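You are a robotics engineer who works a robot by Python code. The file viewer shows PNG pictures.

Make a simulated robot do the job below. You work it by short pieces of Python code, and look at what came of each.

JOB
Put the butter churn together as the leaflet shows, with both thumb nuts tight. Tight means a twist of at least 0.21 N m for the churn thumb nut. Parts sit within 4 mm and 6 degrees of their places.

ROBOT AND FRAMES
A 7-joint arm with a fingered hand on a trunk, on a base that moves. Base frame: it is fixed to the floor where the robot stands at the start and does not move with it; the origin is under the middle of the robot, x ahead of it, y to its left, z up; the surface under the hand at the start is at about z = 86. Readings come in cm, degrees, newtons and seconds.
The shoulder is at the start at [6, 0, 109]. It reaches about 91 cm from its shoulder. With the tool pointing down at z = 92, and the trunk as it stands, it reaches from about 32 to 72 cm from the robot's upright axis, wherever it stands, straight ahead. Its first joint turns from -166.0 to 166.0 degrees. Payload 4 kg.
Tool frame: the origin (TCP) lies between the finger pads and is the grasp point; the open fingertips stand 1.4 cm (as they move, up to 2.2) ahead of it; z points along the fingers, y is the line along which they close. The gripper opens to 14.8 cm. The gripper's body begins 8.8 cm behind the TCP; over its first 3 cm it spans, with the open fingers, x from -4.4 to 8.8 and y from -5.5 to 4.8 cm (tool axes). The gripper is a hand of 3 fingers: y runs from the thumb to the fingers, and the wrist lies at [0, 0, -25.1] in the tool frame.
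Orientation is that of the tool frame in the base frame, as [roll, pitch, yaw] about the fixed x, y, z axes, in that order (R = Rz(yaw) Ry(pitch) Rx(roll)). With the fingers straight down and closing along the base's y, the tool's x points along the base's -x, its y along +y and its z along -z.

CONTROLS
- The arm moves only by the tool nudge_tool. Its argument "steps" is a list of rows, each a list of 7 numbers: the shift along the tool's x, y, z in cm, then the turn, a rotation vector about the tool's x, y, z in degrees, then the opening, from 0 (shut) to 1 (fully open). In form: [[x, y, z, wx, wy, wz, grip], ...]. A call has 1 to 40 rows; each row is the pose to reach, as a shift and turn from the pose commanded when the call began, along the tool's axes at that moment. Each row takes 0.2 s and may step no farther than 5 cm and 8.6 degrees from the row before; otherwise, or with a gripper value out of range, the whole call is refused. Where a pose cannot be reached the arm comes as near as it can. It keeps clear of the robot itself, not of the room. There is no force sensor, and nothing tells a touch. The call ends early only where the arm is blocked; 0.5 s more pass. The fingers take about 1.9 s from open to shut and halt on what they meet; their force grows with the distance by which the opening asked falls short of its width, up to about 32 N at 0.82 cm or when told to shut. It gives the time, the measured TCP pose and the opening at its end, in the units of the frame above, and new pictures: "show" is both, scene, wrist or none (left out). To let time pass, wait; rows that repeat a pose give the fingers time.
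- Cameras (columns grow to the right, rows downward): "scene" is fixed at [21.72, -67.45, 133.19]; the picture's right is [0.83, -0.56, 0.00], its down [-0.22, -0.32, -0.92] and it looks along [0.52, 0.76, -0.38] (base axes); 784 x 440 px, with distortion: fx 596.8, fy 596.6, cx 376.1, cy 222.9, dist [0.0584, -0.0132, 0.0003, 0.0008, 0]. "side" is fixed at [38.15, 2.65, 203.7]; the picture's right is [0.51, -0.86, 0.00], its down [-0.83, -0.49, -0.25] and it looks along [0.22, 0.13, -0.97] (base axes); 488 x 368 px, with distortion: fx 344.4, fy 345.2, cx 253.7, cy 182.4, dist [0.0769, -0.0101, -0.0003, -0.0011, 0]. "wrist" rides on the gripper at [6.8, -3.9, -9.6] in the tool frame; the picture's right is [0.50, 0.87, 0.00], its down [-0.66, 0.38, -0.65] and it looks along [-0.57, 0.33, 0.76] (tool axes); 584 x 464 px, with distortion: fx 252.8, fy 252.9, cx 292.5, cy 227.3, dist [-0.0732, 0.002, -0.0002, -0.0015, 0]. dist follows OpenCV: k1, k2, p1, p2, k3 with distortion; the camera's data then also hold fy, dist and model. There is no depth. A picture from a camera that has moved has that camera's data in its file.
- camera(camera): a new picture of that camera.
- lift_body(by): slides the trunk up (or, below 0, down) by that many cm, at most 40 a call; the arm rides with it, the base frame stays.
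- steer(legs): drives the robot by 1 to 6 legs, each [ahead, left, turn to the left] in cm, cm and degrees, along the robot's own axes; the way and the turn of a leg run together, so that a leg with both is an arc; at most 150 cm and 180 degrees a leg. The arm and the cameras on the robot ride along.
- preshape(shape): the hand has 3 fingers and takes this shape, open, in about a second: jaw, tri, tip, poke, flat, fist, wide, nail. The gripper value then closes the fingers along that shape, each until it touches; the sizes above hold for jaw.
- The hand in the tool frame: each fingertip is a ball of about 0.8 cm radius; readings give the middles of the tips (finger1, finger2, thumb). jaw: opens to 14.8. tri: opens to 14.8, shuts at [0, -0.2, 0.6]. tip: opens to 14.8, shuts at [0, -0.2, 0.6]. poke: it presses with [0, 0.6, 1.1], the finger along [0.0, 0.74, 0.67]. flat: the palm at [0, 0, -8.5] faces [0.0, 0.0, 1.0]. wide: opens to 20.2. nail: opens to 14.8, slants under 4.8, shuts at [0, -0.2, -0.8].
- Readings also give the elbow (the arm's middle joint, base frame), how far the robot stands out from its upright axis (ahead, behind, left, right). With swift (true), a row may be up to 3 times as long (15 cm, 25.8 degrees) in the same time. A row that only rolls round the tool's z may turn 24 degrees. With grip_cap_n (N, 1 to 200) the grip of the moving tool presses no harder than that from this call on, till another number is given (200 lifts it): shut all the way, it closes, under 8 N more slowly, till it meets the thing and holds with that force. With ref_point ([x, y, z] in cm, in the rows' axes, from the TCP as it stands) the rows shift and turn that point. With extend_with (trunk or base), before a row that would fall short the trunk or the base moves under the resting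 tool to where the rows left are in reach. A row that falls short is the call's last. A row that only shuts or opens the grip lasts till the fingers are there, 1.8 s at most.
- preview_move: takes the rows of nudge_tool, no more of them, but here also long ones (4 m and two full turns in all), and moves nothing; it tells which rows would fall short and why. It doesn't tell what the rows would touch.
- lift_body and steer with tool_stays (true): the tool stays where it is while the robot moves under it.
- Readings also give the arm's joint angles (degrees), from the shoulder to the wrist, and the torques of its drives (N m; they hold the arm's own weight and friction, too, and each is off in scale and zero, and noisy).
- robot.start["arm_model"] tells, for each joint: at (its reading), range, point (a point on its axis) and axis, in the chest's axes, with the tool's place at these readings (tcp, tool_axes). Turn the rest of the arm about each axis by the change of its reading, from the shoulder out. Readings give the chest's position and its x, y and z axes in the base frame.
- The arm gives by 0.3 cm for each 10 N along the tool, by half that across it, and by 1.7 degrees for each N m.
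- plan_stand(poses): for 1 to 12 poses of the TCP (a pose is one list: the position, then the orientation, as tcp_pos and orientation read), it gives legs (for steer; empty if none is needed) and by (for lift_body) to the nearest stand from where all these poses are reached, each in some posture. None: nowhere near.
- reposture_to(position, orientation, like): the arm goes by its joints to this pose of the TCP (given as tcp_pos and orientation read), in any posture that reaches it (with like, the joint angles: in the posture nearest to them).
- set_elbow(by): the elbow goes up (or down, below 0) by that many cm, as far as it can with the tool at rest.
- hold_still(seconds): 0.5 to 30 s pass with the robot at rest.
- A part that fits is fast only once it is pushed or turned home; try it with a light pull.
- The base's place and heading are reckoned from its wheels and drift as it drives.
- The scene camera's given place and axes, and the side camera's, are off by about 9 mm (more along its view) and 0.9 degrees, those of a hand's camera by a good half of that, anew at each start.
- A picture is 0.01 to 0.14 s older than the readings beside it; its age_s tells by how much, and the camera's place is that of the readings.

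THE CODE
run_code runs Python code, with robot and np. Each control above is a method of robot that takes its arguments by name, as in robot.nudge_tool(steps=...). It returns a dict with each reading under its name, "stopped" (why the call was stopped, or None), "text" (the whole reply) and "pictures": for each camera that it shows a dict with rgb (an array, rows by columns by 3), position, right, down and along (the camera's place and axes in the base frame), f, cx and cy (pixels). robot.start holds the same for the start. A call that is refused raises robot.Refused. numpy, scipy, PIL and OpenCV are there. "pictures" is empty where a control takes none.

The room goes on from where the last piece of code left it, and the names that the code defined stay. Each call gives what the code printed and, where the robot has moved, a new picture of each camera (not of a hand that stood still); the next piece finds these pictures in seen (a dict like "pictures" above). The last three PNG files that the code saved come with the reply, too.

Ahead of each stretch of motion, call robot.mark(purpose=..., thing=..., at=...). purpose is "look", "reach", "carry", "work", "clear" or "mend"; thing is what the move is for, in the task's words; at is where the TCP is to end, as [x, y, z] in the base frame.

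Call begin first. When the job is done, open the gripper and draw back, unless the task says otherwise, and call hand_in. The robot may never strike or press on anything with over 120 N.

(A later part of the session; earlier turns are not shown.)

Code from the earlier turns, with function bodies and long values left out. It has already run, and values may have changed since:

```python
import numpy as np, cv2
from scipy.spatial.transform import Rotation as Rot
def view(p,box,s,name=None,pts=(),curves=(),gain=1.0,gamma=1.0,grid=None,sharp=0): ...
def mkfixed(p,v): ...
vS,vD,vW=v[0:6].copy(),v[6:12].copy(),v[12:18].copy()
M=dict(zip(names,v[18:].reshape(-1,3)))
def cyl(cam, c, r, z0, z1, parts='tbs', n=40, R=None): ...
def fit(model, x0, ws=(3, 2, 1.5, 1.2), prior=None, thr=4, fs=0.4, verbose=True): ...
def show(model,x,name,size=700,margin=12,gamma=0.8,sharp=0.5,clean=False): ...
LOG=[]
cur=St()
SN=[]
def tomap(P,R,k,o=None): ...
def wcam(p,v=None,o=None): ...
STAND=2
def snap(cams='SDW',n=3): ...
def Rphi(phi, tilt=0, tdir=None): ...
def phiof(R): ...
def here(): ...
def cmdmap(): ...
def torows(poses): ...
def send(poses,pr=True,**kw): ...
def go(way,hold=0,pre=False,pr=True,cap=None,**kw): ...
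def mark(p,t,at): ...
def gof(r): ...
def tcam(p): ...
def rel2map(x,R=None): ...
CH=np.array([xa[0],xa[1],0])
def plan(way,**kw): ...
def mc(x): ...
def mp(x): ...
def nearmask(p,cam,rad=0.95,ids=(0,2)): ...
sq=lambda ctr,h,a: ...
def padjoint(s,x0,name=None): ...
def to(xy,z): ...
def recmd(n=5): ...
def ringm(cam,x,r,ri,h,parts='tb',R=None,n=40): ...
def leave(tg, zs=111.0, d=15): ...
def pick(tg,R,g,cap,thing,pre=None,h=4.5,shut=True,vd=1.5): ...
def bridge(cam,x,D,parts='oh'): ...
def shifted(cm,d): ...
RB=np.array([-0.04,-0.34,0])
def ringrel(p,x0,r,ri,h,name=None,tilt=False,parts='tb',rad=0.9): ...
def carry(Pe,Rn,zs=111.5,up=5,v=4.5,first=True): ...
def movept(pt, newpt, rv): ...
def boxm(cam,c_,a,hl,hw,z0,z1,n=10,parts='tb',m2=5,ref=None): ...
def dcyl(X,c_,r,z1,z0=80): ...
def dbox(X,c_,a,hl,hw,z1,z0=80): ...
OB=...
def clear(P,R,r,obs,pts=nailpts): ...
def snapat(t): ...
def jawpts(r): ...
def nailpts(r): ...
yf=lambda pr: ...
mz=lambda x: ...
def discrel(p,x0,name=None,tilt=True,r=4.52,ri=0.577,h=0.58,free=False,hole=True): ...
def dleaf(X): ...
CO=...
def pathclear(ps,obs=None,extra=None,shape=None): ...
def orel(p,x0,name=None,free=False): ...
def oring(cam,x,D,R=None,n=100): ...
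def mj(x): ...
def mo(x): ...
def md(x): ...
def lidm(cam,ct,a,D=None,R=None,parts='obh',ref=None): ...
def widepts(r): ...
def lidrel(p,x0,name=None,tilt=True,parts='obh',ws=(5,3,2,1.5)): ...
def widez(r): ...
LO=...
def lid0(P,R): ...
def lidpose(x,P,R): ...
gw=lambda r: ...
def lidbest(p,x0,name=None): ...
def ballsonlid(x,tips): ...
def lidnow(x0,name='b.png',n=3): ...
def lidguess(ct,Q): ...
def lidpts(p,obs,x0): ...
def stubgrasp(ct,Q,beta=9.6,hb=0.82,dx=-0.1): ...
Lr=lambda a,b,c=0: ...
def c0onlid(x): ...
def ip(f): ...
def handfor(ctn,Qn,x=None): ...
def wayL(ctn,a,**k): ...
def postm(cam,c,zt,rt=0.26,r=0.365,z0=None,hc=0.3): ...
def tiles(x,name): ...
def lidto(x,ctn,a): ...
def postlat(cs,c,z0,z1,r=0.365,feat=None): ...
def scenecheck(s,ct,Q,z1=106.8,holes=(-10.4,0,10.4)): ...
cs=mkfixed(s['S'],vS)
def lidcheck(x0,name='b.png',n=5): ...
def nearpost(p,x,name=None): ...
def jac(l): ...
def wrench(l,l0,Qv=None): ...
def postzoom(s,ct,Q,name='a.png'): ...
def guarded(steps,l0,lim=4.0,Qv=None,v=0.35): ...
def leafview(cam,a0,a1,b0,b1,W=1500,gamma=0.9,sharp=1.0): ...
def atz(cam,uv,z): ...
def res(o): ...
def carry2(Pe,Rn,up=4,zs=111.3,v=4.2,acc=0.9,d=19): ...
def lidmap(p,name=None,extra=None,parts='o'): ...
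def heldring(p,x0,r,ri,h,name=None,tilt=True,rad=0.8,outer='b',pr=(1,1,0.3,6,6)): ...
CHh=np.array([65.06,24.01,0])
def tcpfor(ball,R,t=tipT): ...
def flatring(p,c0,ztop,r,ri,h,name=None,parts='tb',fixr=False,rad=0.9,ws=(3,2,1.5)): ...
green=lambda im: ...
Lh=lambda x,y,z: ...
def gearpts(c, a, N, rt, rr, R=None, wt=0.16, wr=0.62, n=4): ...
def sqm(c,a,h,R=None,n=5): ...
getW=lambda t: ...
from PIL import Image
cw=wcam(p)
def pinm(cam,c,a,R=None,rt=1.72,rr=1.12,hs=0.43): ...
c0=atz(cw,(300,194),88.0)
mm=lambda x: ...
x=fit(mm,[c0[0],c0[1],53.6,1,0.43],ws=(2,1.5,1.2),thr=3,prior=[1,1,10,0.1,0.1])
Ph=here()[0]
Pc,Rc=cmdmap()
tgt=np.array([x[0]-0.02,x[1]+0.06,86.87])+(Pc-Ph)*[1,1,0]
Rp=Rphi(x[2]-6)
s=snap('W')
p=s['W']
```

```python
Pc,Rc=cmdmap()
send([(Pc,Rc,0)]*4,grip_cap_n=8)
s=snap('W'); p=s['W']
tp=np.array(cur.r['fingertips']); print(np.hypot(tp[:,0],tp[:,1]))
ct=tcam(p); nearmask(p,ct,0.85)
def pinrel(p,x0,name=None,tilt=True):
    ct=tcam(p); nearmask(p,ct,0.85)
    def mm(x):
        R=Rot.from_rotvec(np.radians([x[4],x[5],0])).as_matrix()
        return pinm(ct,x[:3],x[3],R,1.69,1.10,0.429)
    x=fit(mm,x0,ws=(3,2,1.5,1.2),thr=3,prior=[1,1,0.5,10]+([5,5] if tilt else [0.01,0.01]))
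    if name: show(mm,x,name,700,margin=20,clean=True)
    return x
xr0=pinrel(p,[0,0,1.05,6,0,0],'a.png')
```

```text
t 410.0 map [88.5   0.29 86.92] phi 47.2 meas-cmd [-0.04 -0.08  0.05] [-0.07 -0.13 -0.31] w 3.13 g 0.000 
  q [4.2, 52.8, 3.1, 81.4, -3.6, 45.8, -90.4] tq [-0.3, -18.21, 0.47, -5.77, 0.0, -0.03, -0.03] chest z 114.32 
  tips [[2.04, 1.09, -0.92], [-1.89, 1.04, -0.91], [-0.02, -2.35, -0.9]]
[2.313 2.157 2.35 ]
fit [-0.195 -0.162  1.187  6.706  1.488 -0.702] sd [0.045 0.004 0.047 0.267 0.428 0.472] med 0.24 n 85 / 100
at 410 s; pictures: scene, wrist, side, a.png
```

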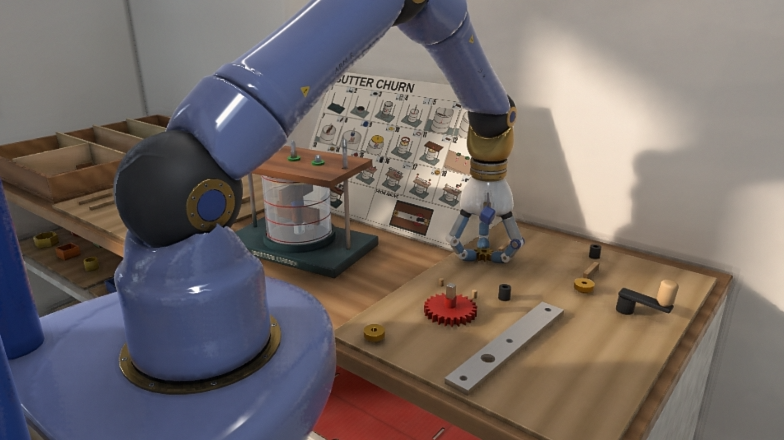

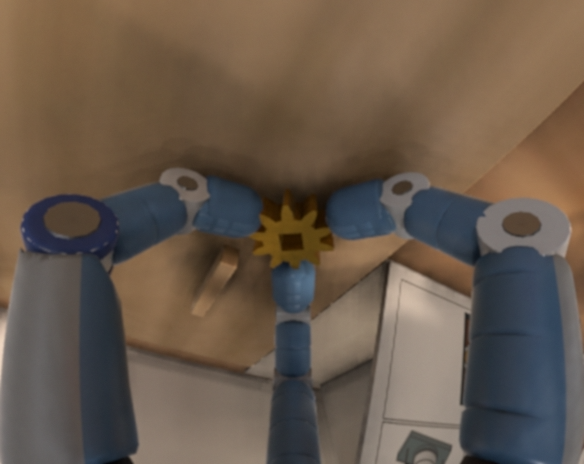

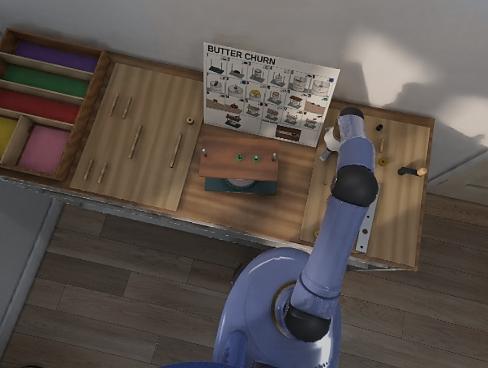

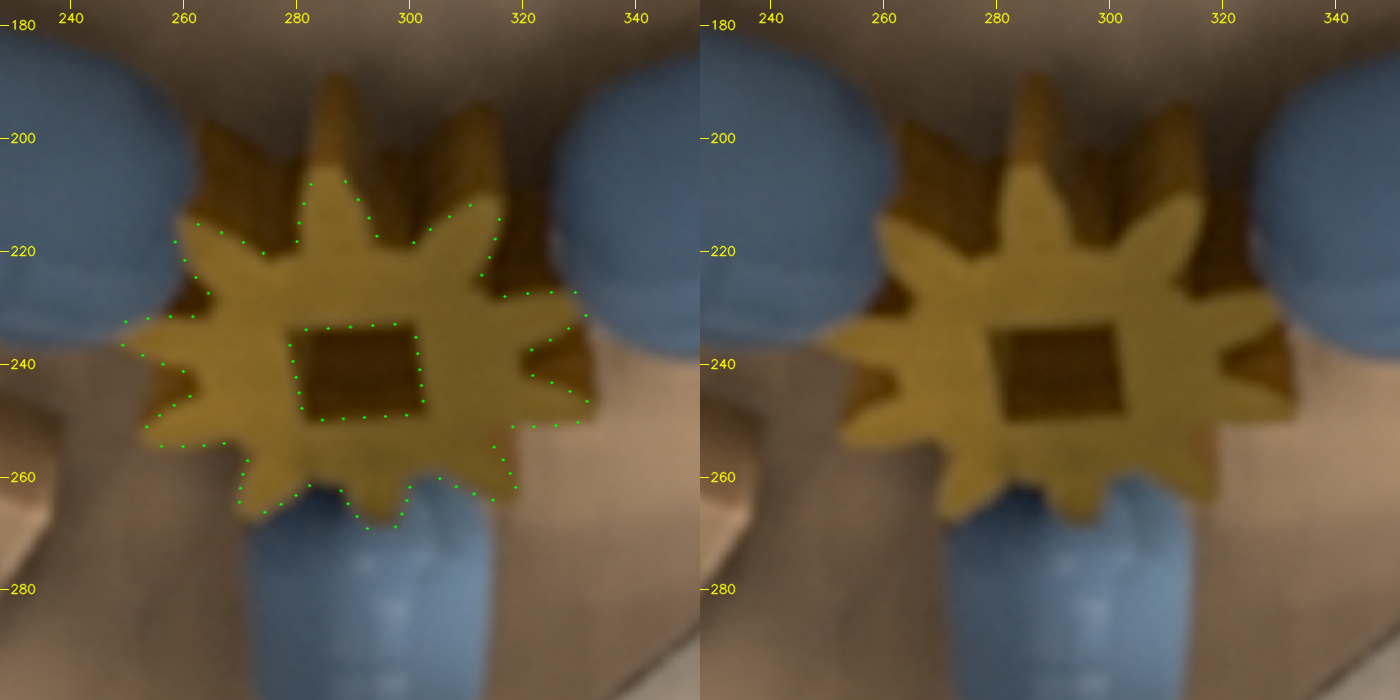

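```python
Rn=Rphi(116.5-6.7)
Pe=np.array([CHh[0],CHh[1],107.7])-rel2map([-0.12,-0.16,0],Rn)
Pc,Rc=cmdmap(); e=Pc[:2]-CHh[:2]; e/=np.linalg.norm(e)
way=[dict(P=Pc+[0,0,1.6],v=0.8,b=0.01),dict(P=Pc+[0,0,6],b=3),dict(P=np.array([*(np.array(CHh[:2])+e*19),110.6]),R=Rphi(90),b=7),dict(P=np.array([*(Pe[:2]+e*2.5),110.6]),R=Rn,b=2.5),dict(P=Pe)]
ps=plan(way,v=4.0,acc=0.9)
print(len(ps),pathclear([(P,R,gof(2.3)) for P,R,g in ps],CO,shape='nail'))
print(robot.preview_move(steps=torows(ps))['text'])
```

```text
18 {'postL': (4.22, 17), 'postR': (2.51, 12), 'shaft': (1.61, 17), 'jar': (5.6, 17), 'leaf': (1.34, 4), 'wall': (13.04, 0)}
every row is in reach
fingertips at the last pose, as now bent (base frame): [[65.1, 22.6, 108.6], [65.9, 26.5, 108.6], [68.9, 24.0, 108.6]]
at 410 s; pictures: scene, wrist, side
```

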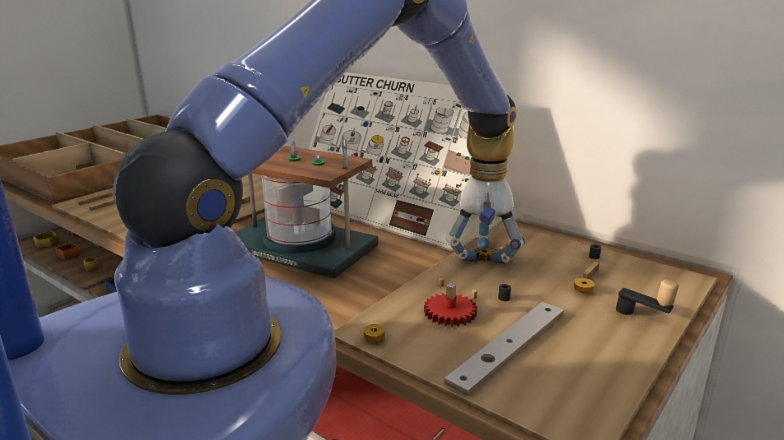

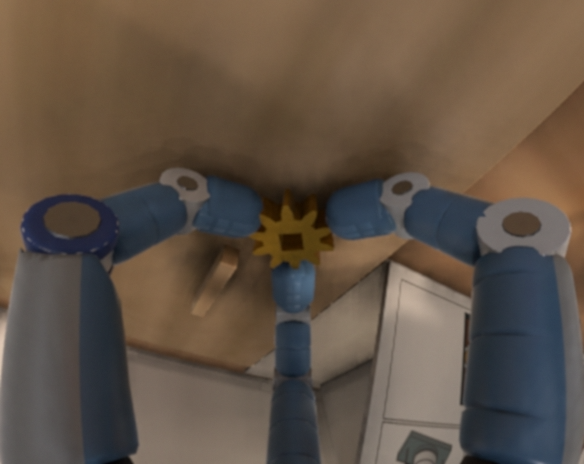

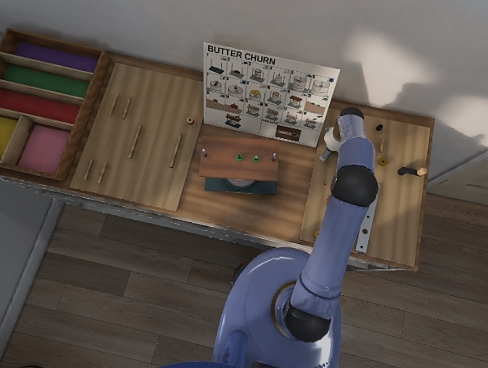

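```python
way=[dict(P=Pc+[0,0,1.6],v=0.8,b=0.01),dict(P=Pc+[-1.0,-0.5,6],b=3),dict(P=np.array([*(np.array(CHh[:2])+e*19),110.6]),R=Rphi(90),b=7),dict(P=np.array([*(Pe[:2]+e*2.5),110.6]),R=Rn,b=2.5),dict(P=Pe)]
ps=plan(way,v=4.0,acc=0.9)
print(len(ps),pathclear([(P,R,gof(2.3)) for P,R,g in ps],CO,shape='nail'))
mark('carry','brass pinion',[Pe[0],Pe[1],103.3])
send(ps)
s=snap(); p=s['W']
xr=pinrel(p,xr0,'a.png'); print(here())
```

```text
18 {'postL': (4.22, 17), 'postR': (2.51, 12), 'shaft': (1.61, 17), 'jar': (5.6, 17), 'leaf': (1.68, 3), 'wall': (13.04, 0)}
t 414.0 map [ 64.78  24.14 107.68] phi 109.9 meas-cmd [-0.09  0.07 -0.02] [-0.16  0.23  0.07] w 3.03 g 0.000 
  q [-17.5, 25.4, 23.6, 92.2, -11.0, 64.8, -109.5] tq [0.21, -13.85, 1.63, -6.41, 0.04, -0.09, -0.06] chest z 114.34 
  tips [[2.04, 1.09, -0.92], [-1.93, 0.91, -0.92], [-0.02, -2.35, -0.9]]
fit [-0.147 -0.172  1.12   7.344  1.671 -0.444] sd [0.051 0.005 0.054 0.267 0.439 0.514] med 0.23 n 85 / 100
(array([ 64.803,  24.089, 107.791]), array([[-0.176, -0.984, -0.001],
       [-0.984,  0.176, -0.003],
       [ 0.003,  0.   , -1.   ]]))
at 414 s; pictures: scene, wrist, side, a.png
```

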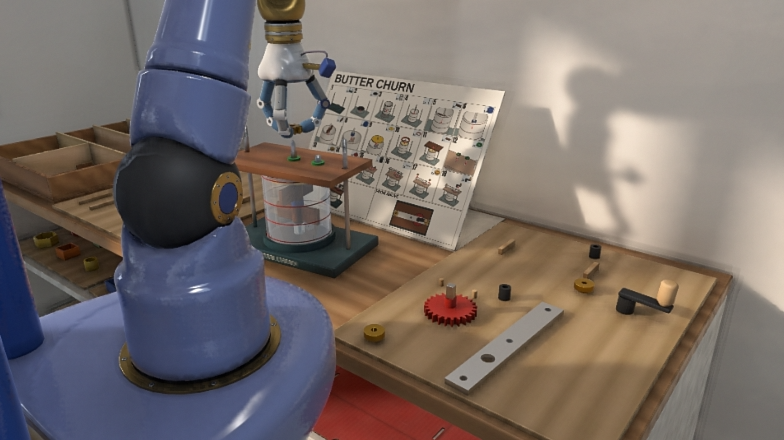

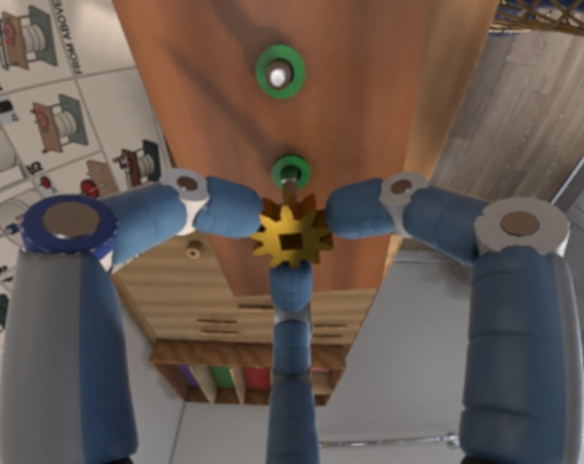

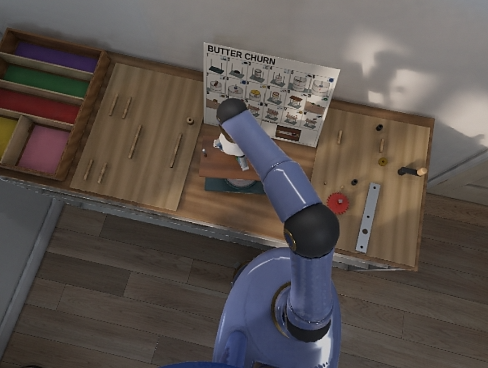

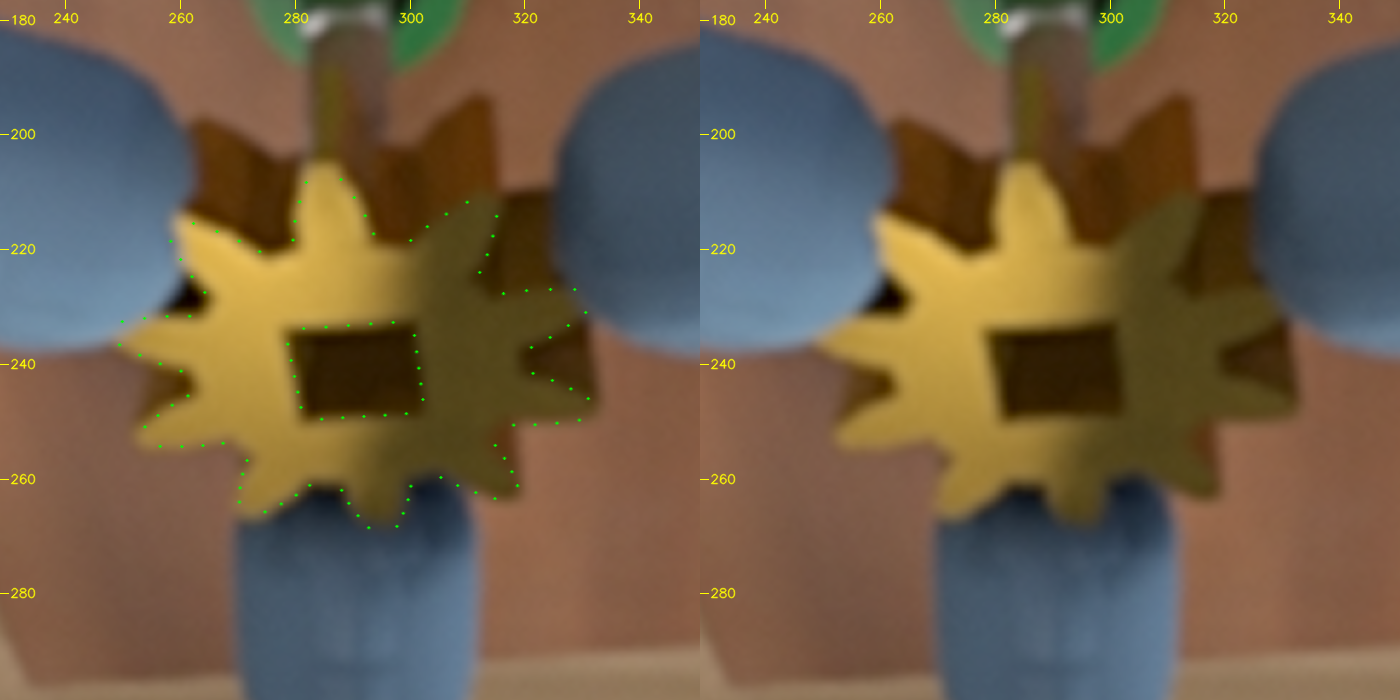

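```python
cw=wcam(p); xl=lidmap(p); print('lid',xl)
Ph,Rh=here(); pc=Ph+rel2map(xr[:3],Rh); print('pinion top',pc,'axis',phiof(Rh)+xr[3])
t1=view(p,(255,140,325,215),10,gamma=0.8,sharp=0.5,grid=10,curves=cyl(cw,[xl[0],xl[1],0],0.35,104.38,106.3,'s')+sqm([xl[0],xl[1],104.38],xl[3],0.36))
t2=view(p,(255,140,325,215),10,gamma=0.8,sharp=0.5,grid=10)
Image.fromarray(np.hstack([t1,t2])).save('a.png')
cs=mkfixed(s['S'],vS)
Rt=Rh@Rphi(0).T
view(s['S'],(265,105,335,175),12,'b.png',gamma=0.8,sharp=0.5,grid=10,curves=cyl(cs,[CH[0],CH[1],0],0.35,104.38,106.3,'s'));
```

```text
fit [ 64.994  24.123 102.91  116.343] sd [0.011 0.026 0.013 0.051] med 0.18 n 70 / 148
lid [ 64.994  24.123 102.91  116.343]
pinion top [ 65.015  24.013 108.911] axis 117.22580325828407
Traceback (most recent call last):
  File "code254", line 4, in <module>
    t1=view(p,(255,140,325,215),10,gamma=0.8,sharp=0.5,grid=10,curves=cyl(cw,[xl[0],xl[1],0],0.35,104.38,106.3,'s')+sqm([xl[0],xl[1],104.38],xl[3],0.36))
  File "code5", line 20, in view
    q=f(cv)
  File "code5", line 10, in <lambda>
    f=lambda uv:(np.asarray(uv)@M[:,:2].T+M[:,2])
                 ~~~~~~~~~~~~~~^~~~~~~~~~
ValueError: matmul: Input operand 1 has a mismatch in its core dimension 0, with gufunc signature (n?,k),(k,m?)->(n?,m?) (size 2 is different from 3)
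at 414 s; pictures: none, as the robot has not moved
```

```python
pj=lambda cam,L_:[cam.proj(k) for k in L_]
t1=view(p,(255,140,325,215),10,gamma=0.8,sharp=0.5,grid=10,curves=pj(cw,cyl(cw,[xl[0],xl[1],0],0.35,104.38,106.3,'s')+sqm([xl[0],xl[1],104.38],xl[3],0.36)))
t2=view(p,(255,140,325,215),10,gamma=0.8,sharp=0.5,grid=10)
Image.fromarray(np.hstack([t1,t2])).save('a.png')
cs=mkfixed(s['S'],vS)
view(s['S'],(265,105,335,175),12,'b.png',gamma=0.8,sharp=0.5,grid=10,curves=pj(cs,cyl(cs,[CH[0],CH[1],0],0.35,104.38,106.3,'s')));
t1=view(p,(245,35,315,110),10,gamma=0.8,sharp=0.5,grid=10,name='c.png')
```

```text
at 414 s; pictures: a.png, b.png, c.png
```

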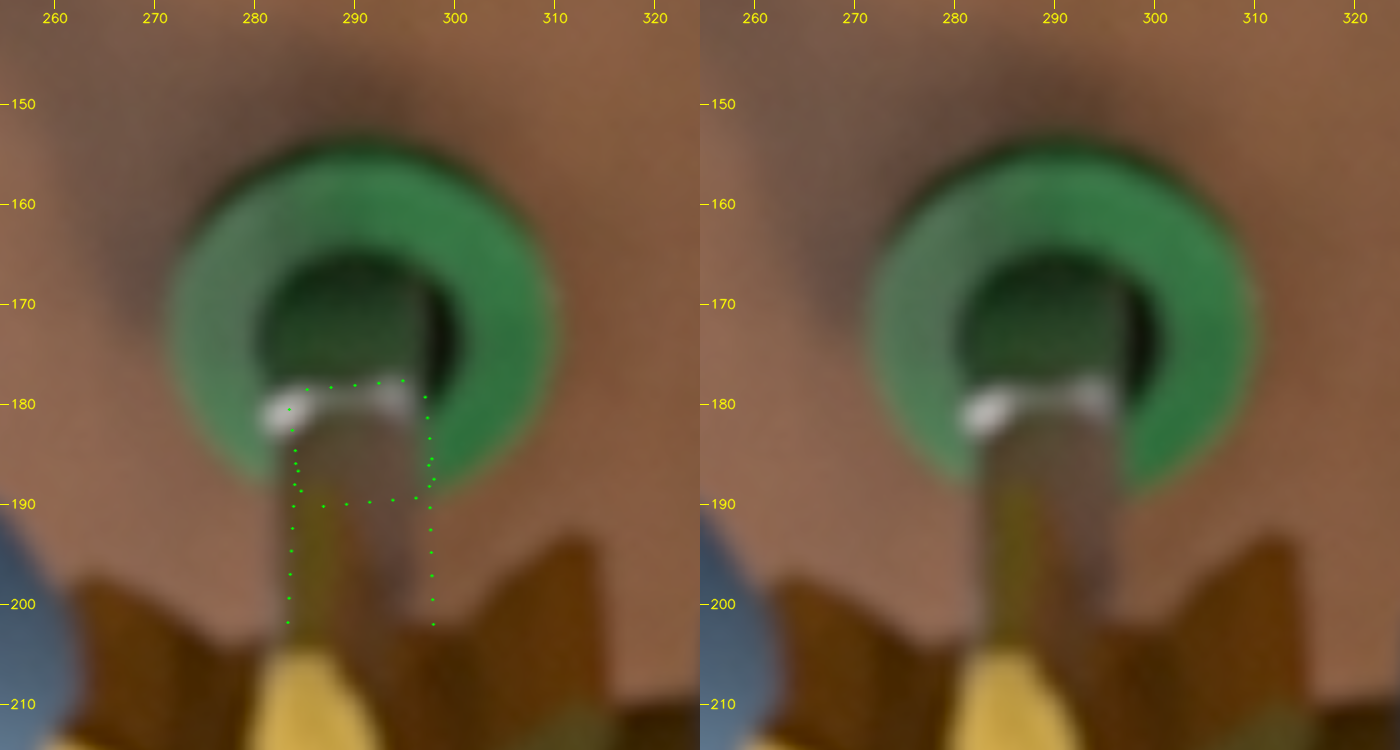

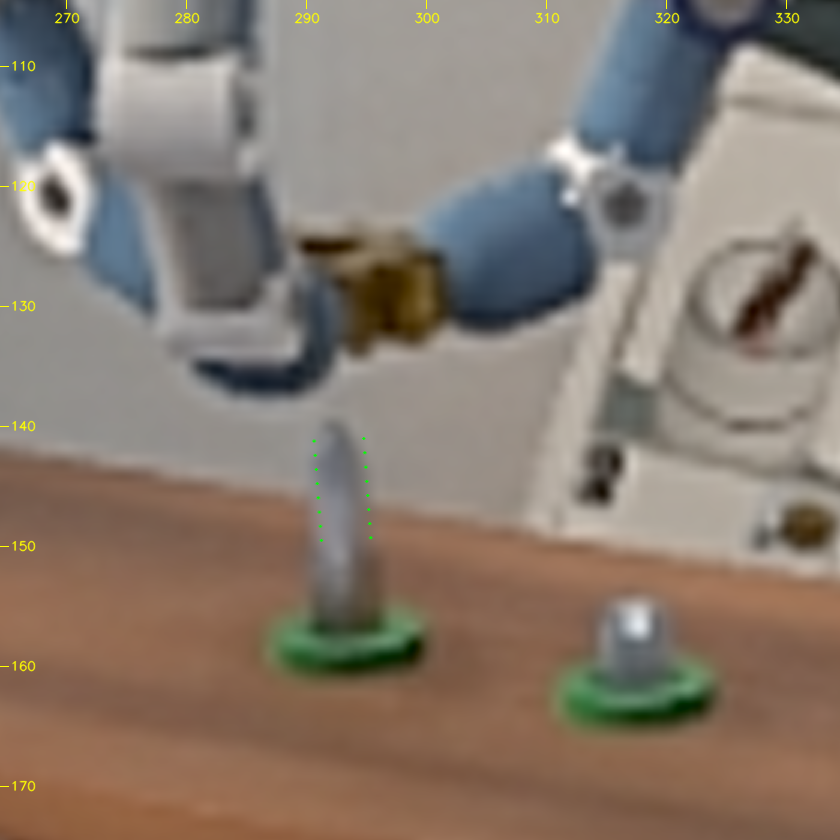

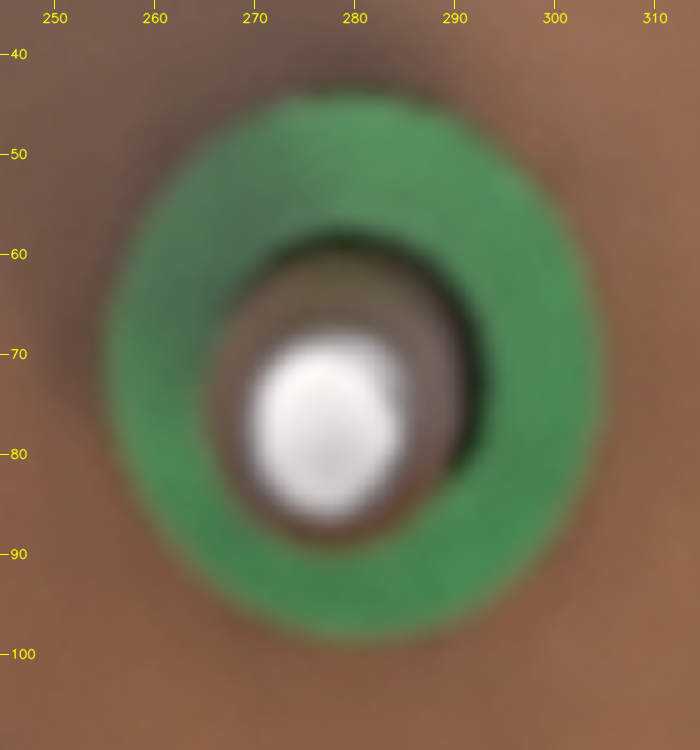

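```python
p.pop('mask',None)
def mm(x):
    c=[x[0],x[1],0]
    o=cyl(cw,c,x[2],104.5,105.7,'s',60)
    e=sqm([x[0],x[1],104.38],xl[3],0.36,n=8)[2]
    return [(cw,k) for k in o+[e]]
x=fit(mm,[xl[0]+0.07,xl[1]+0.03,0.34],ws=(2,1.5,1.2),thr=2,prior=[1,1,0.05])
show(mm,x,'a.png',600,margin=15,clean=True)
xs,e,_=postlat(cs,CH,104.6,105.8,0.35); print('scene lat of shaft',xs,e)
print('shaft',x[:2],'pinion',pc[:2], 'd',x[:2]-pc[:2])
```

```text
fit [65.069 24.137  0.357] sd [0.008 0.01  0.009] med 0.2 n 32 / 32
scene lat of shaft [-0.038  0.41 ] [ 0.902 -0.431  0.   ]
shaft [65.069 24.137] pinion [65.015 24.013] d [0.054 0.125]
at 414 s; pictures: a.png
```

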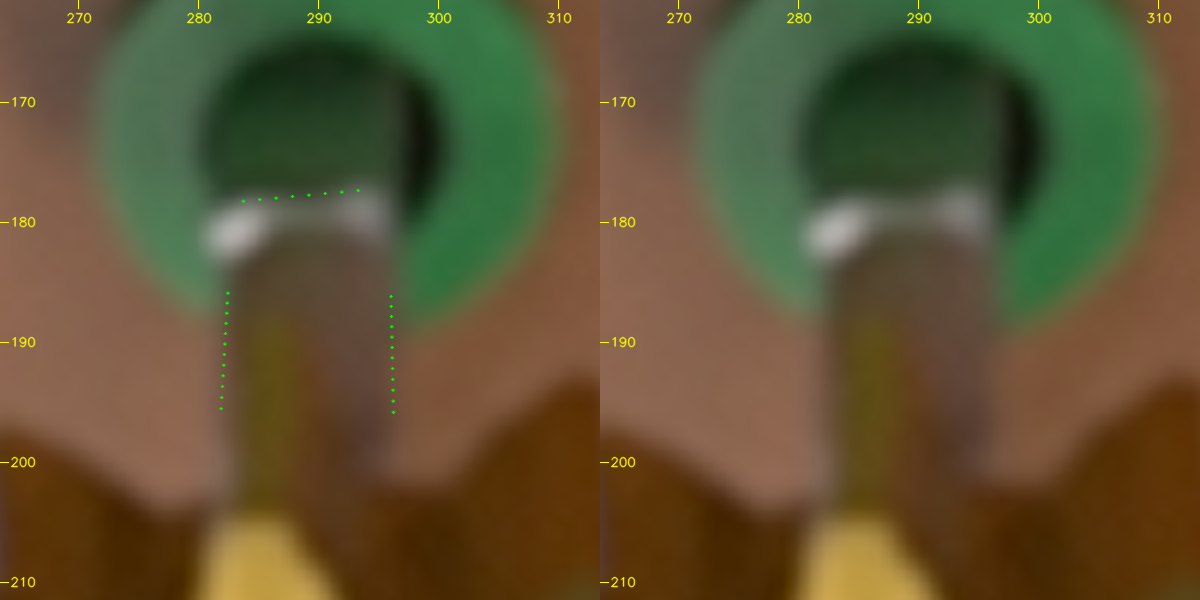

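```python
w=movept(pc,pc+[0.09,0.08,0],[0,0,-0.9]); P1=w['P'].copy(); dz=cmdmap()[0][2]-here()[0][2]
l0=LOG[-1]
go([dict(P=np.array([P1[0],P1[1],106.9+dz]),R=w['R'],b=0.3),dict(P=np.array([P1[0],P1[1],104.85+dz]))],v=0.7,acc=0.3)
print(wrench(LOG[-1],l0))
s=snap('SW'); p=s['W']
xr1=pinrel(p,xr,'a.png'); cw=wcam(p); xl1=lidmap(p)
Ph,Rh=here(); pc=Ph+rel2map(xr1[:3],Rh); print('pinion top',pc,'axis',phiof(Rh)+xr1[3],'rel lid',pc[:2]-xl1[:2])
```

```text
t 415.2 map [ 64.97  24.29 104.76] phi 109.0 meas-cmd [0.01 0.14 0.  ] [-0.16  0.23  0.07] w 3.04 g 0.000 
  q [-18.0, 27.7, 23.0, 94.3, -12.0, 60.6, -107.8] tq [-0.23, -14.19, 1.55, -6.18, -0.04, -0.08, -0.03] chest z 114.34 
  tips [[1.98, 0.97, -0.95], [-1.9, 0.99, -0.86], [-0.02, -2.35, -0.9]]
(array([0.7, 0.1, 0.1]), array([0.03, 0.24, 0.03]))
fit [-0.216 -0.172  1.165  8.264  2.004 -1.103] sd [0.049 0.005 0.051 0.262 0.453 0.49 ] med 0.24 n 81 / 100
fit [ 65.02   24.041 102.86  116.278] sd [0.011 0.024 0.009 0.047] med 0.18 n 80 / 148
pinion top [ 65.186  24.081 105.936] axis 117.28886160887136 rel lid [0.166 0.04 ]
at 415 s; pictures: scene, wrist, side, a.png
```

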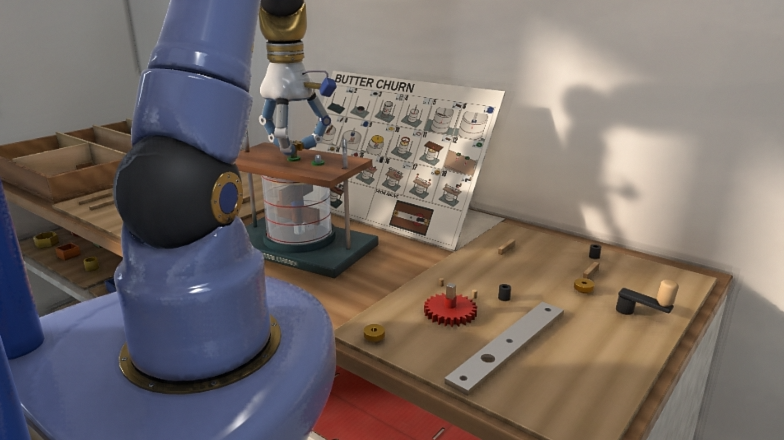

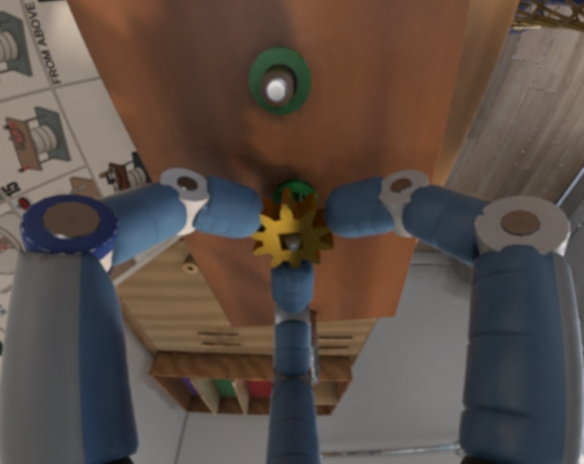

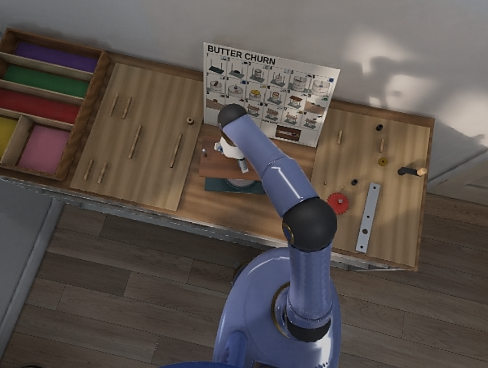

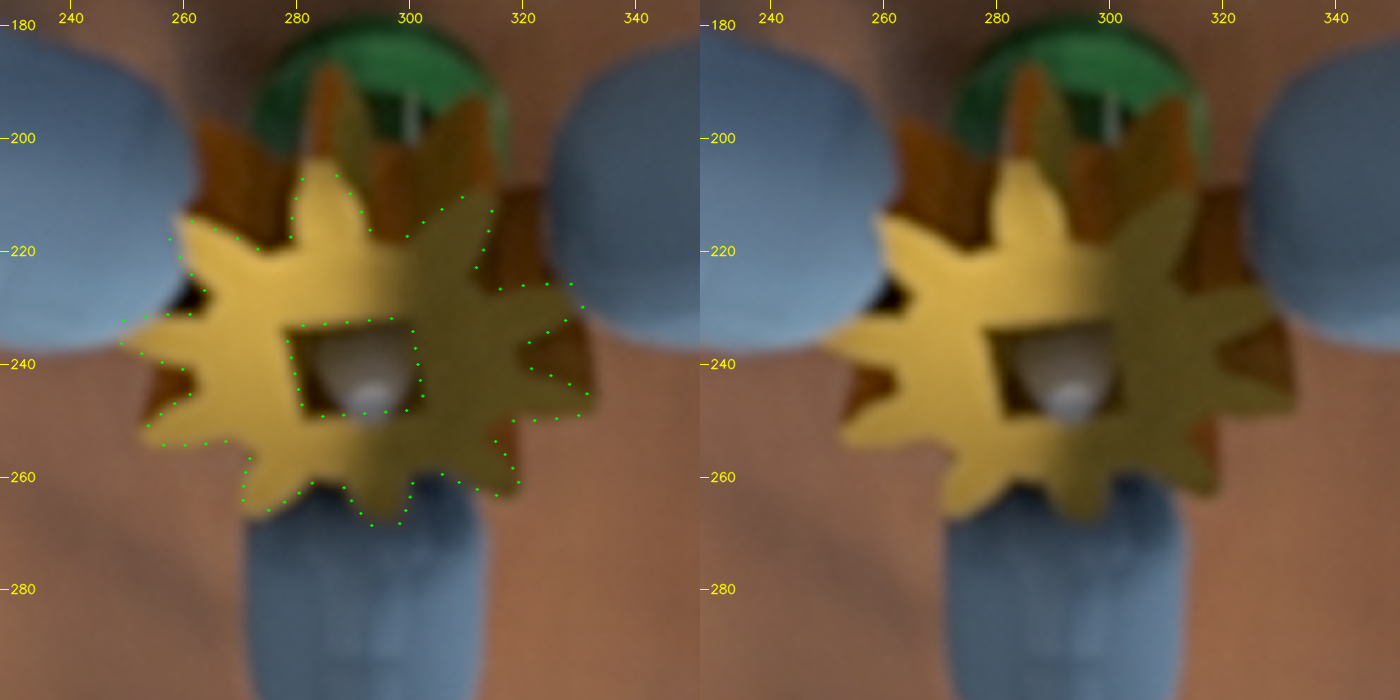

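```python
w=movept(pc,pc+[-0.045,-0.015,-0.75],[0,0,-1.0]); l0=LOG[-1]
go([w],v=0.4,acc=0.25,pr=False); print(wrench(LOG[-1],l0), tomap(cur.P,cur.R,STAND)[0])
F,_=wrench(LOG[-1],l0)
if F[2]<4: guarded([0.6],l0)
s=snap('SW'); p=s['W']
xr2=pinrel(p,xr1,'a.png'); cw=wcam(p); xl1=lidmap(p)
Ph,Rh=here(); pc=Ph+rel2map(xr2[:3],Rh); print('pinion top',pc,'axis',phiof(Rh)+xr2[3],'rel lid',pc-xl1[:3])
view(s['S'],(265,115,335,185),12,'b.png',gamma=0.8,sharp=0.5,grid=10);
```

```text
(array([-0.2, -0.1,  0.3]), array([-0.03, -0.06,  0.02])) [ 64.94   24.172 104.03 ]
z 103.32 lag -0.09 [-0.7 -1.2  0.2] [ 0.39 -0.15  0.03]
fit [-0.314 -0.169  1.281  8.303  2.727 -0.967] sd [0.048 0.006 0.052 0.269 0.537 0.492] med 0.24 n 74 / 100
fit [ 64.922  24.144 102.881 116.197] sd [0.014 0.03  0.007 0.044] med 0.11 n 65 / 148
pinion top [ 65.065  23.924 104.712] axis 116.07028884300402 rel lid [ 0.143 -0.22   1.831]
at 417 s; pictures: scene, wrist, side, a.png, b.png
```

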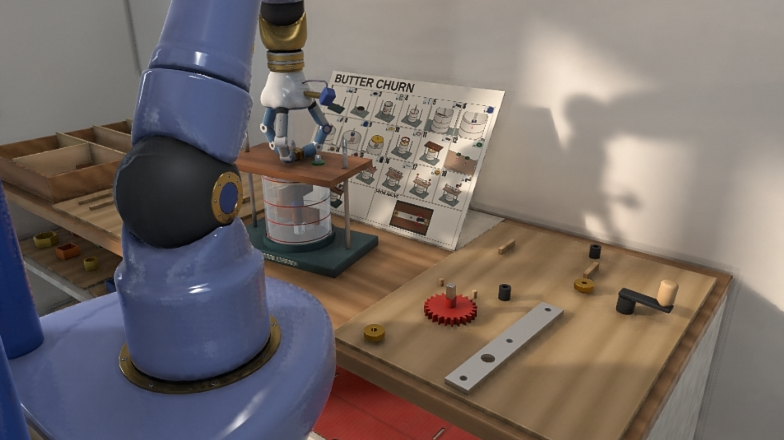

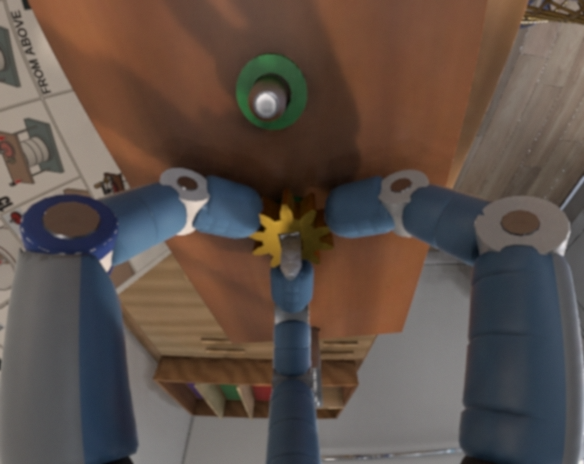

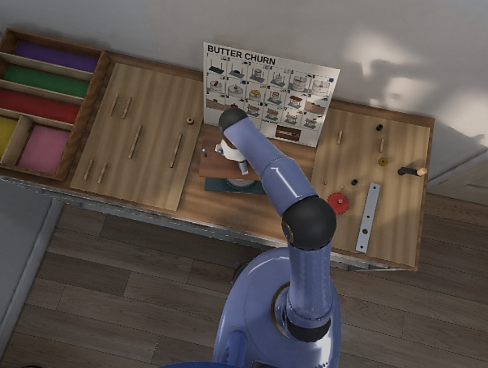

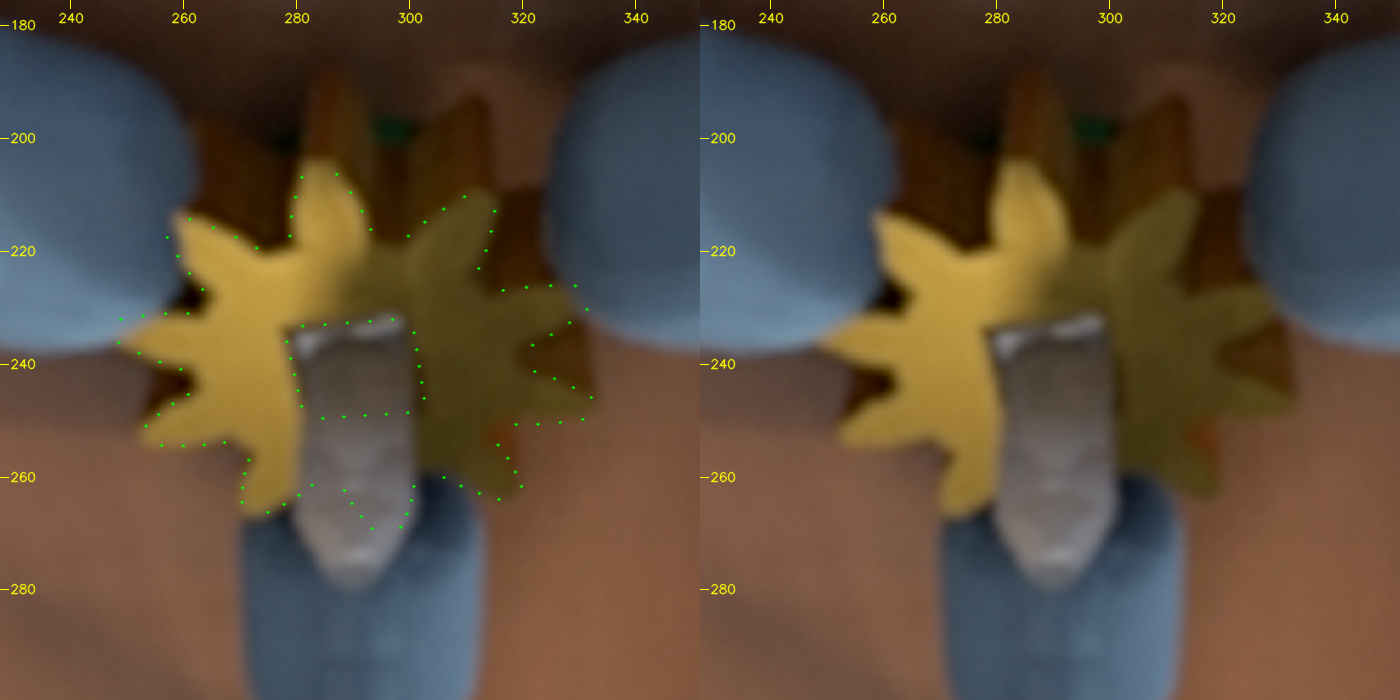

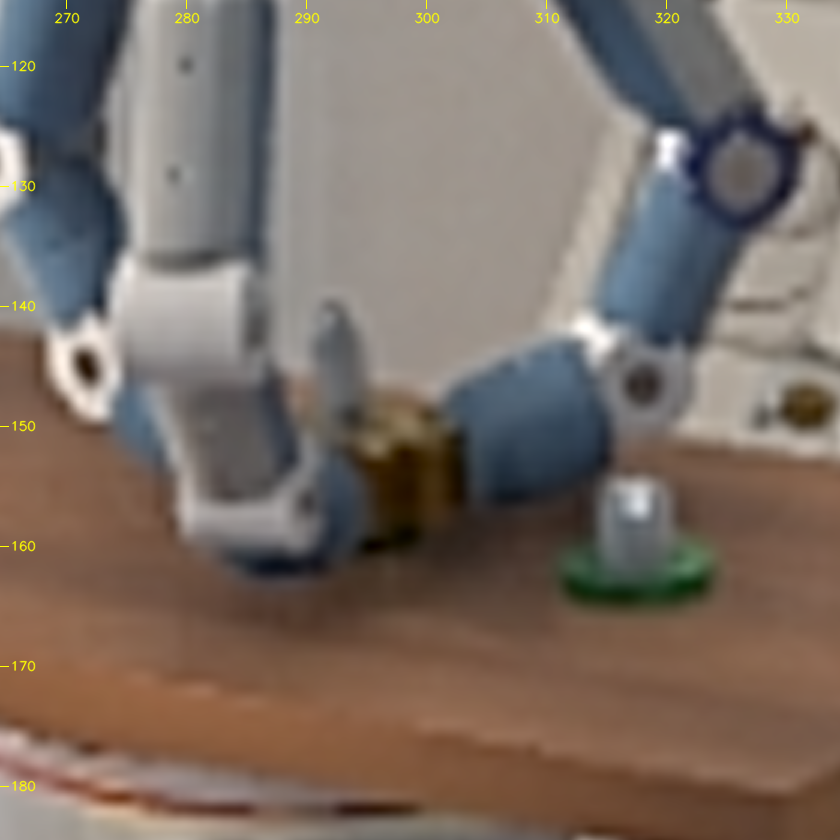

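```python
RG=M['redtop']+RB
cs=mkfixed(s['S'],vS)
view(s['S'],(415,272,487,335),12,'a.png',gamma=0.8,sharp=0.6,grid=10)
# wrist pictures that show the red gear
cand=[]
for i,s_ in enumerate(SN):
    if 'W' not in s_: continue
    p_=s_['W']; c_=wcam(p_); X=np.array([RG[0],RG[1],88.5]); d=(X-c_.pos)@c_.R[2]
    if d>3:
        uv=c_.proj(X)
        if 20<uv[0]<564 and 20<uv[1]<444: cand.append((i,p_['clock'],p_['stand'],round(float(np.linalg.norm(X-c_.pos)),1),uv.round()))
for c_ in cand: print(c_)
```

```text
(0, 0, 0, 52.3, array([129., 171.]))
(33, 101.1, 4, 56.4, array([ 59., 199.]))
(52, 152.7, 5, 37.0, array([442., 101.]))
(53, 156.1, 5, 25.9, array([536., 305.]))
(57, 173.6, 5, 25.0, array([478., 343.]))
(58, 176.1, 5, 24.1, array([495., 262.]))
(59, 179.2, 5, 21.3, array([541., 323.]))
(60, 181.0, 5, 21.3, array([542., 323.]))
(61, 182.5, 5, 22.5, array([511., 282.]))
(66, 202.6, 5, 47.3, array([ 53., 178.]))
(67, 204.6, 5, 44.5, array([ 23., 188.]))
(68, 209.0, 5, 47.7, array([ 51., 166.]))
(93, 271.8, 6, 80.0, array([269., 437.]))
(95, 276.1, 6, 79.1, array([267., 439.]))
(96, 281.2, 6, 80.2, array([270., 418.]))
(97, 281.2, 6, 80.2, array([270., 418.]))
(98, 283.3, 6, 78.4, array([390., 414.]))
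(99, 285.9, 6, 77.7, array([394., 431.]))
(100, 287.4, 6, 77.8, array([394., 427.]))
(101, 288.9, 6, 77.7, array([394., 433.]))
(102, 288.9, 6, 77.7, array([394., 433.]))
(103, 288.9, 6, 77.7, array([394., 433.]))
(104, 291.8, 6, 77.2, array([392., 432.]))
(105, 292.7, 6, 77.3, array([390., 429.]))
(106, 293.3, 6, 77.3, array([389., 428.]))
(107, 294.6, 6, 77.3, array([388., 426.]))
(108, 298.1, 6, 82.9, array([237., 421.]))
(109, 298.1, 6, 82.9, array([237., 421.]))
(110, 299.2, 6, 82.5, array([233., 437.]))
(111, 299.2, 6, 82.5, array([233., 437.]))
(112, 300.7, 6, 82.5, array([233., 437.]))
(113, 301.7, 6, 82.5, array([233., 437.]))
(114, 302.7, 6, 82.5, array([235., 438.]))
(115, 304.1, 6, 82.4, array([233., 433.]))
(116, 304.1, 6, 82.4, array([233., 433.]))
(148, 364.4, 7, 36.8, array([423.,  63.]))
at 417 s; pictures: a.png
```

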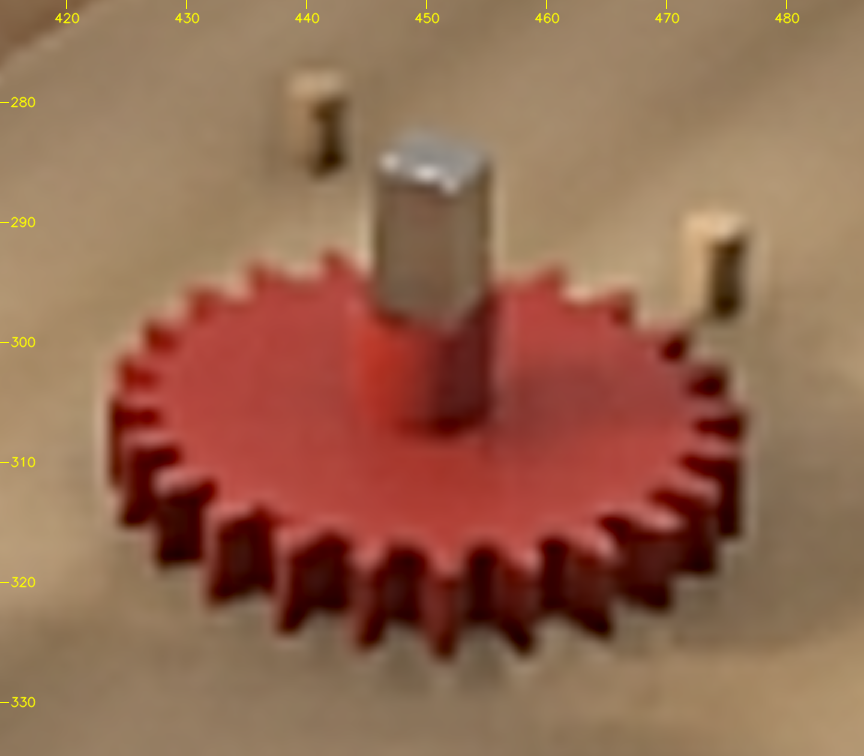

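```python
cw58=wcam(SN[58]['W']); cw59=wcam(SN[59]['W']); cw53=wcam(SN[53]['W']); cw57=wcam(SN[57]['W'])
GD=dict(rt=3.8,rr=3.25,rb=0.8,hb=1.4,hs=0.52,ht=3.46)
def gearm(cam,c,a,R=None,D=GD,parts='gbq'):
    R_=np.eye(3) if R is None else R; c=np.array(c,float); o=[]
    if 'g' in parts: o+=gearpts(c,a,24,D['rt'],D['rr'],R,wt=0.2,wr=0.62,n=3)
    if 'b' in parts: o+=cyl(cam,c,D['rb'],0,D['hb'],'bs',30,R_)
    if 'q' in parts: o+=sqm(c+R_[:,2]*D['ht'],a,D['hs'],R)
    return [(cam,k) for k in o]
for c_ in (cs,cw58,cw57): c_.p.pop('mask',None)
def mm(x):
    D=dict(rt=x[4],rr=x[4]-0.55,rb=x[5],hb=1.4,hs=x[6],ht=x[7])
    return gearm(cs,[x[0],x[1],x[2]],x[3],None,D)
x=fit(mm,[RG[0]+0.04,RG[1]+0.34,87.98,24.4,3.8,0.8,0.52,3.46],ws=(1.5,1.2,1.0),thr=3,prior=[1,1,0.01,5,0.2,0.2,0.2,0.3])
show(mm,x,'a.png',700,margin=8,clean=True)
c_=cw58; uv=c_.proj(np.array([RG[0],RG[1],89]))
t=[view(c_.p,(uv[0]-70,uv[1]-70,uv[0]+70,uv[1]+70),5,gamma=0.8,sharp=0.5)]
c_=cw57; uv=c_.proj(np.array([RG[0],RG[1],89]))
t+=[view(c_.p,(uv[0]-70,uv[1]-70,uv[0]+70,uv[1]+70),5,gamma=0.8,sharp=0.5)]
Image.fromarray(np.hstack([cv2.resize(a,(700,700)) for a in t])).save('b.png')
```

```text
fit [72.23  -9.939 87.98  23.55   3.739  0.791  0.567  3.383] sd [0.02  0.022 0.013 0.192 0.025 0.022 0.024 0.023] med 0.13 n 165 / 191
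at 417 s; pictures: a.png, b.png
```

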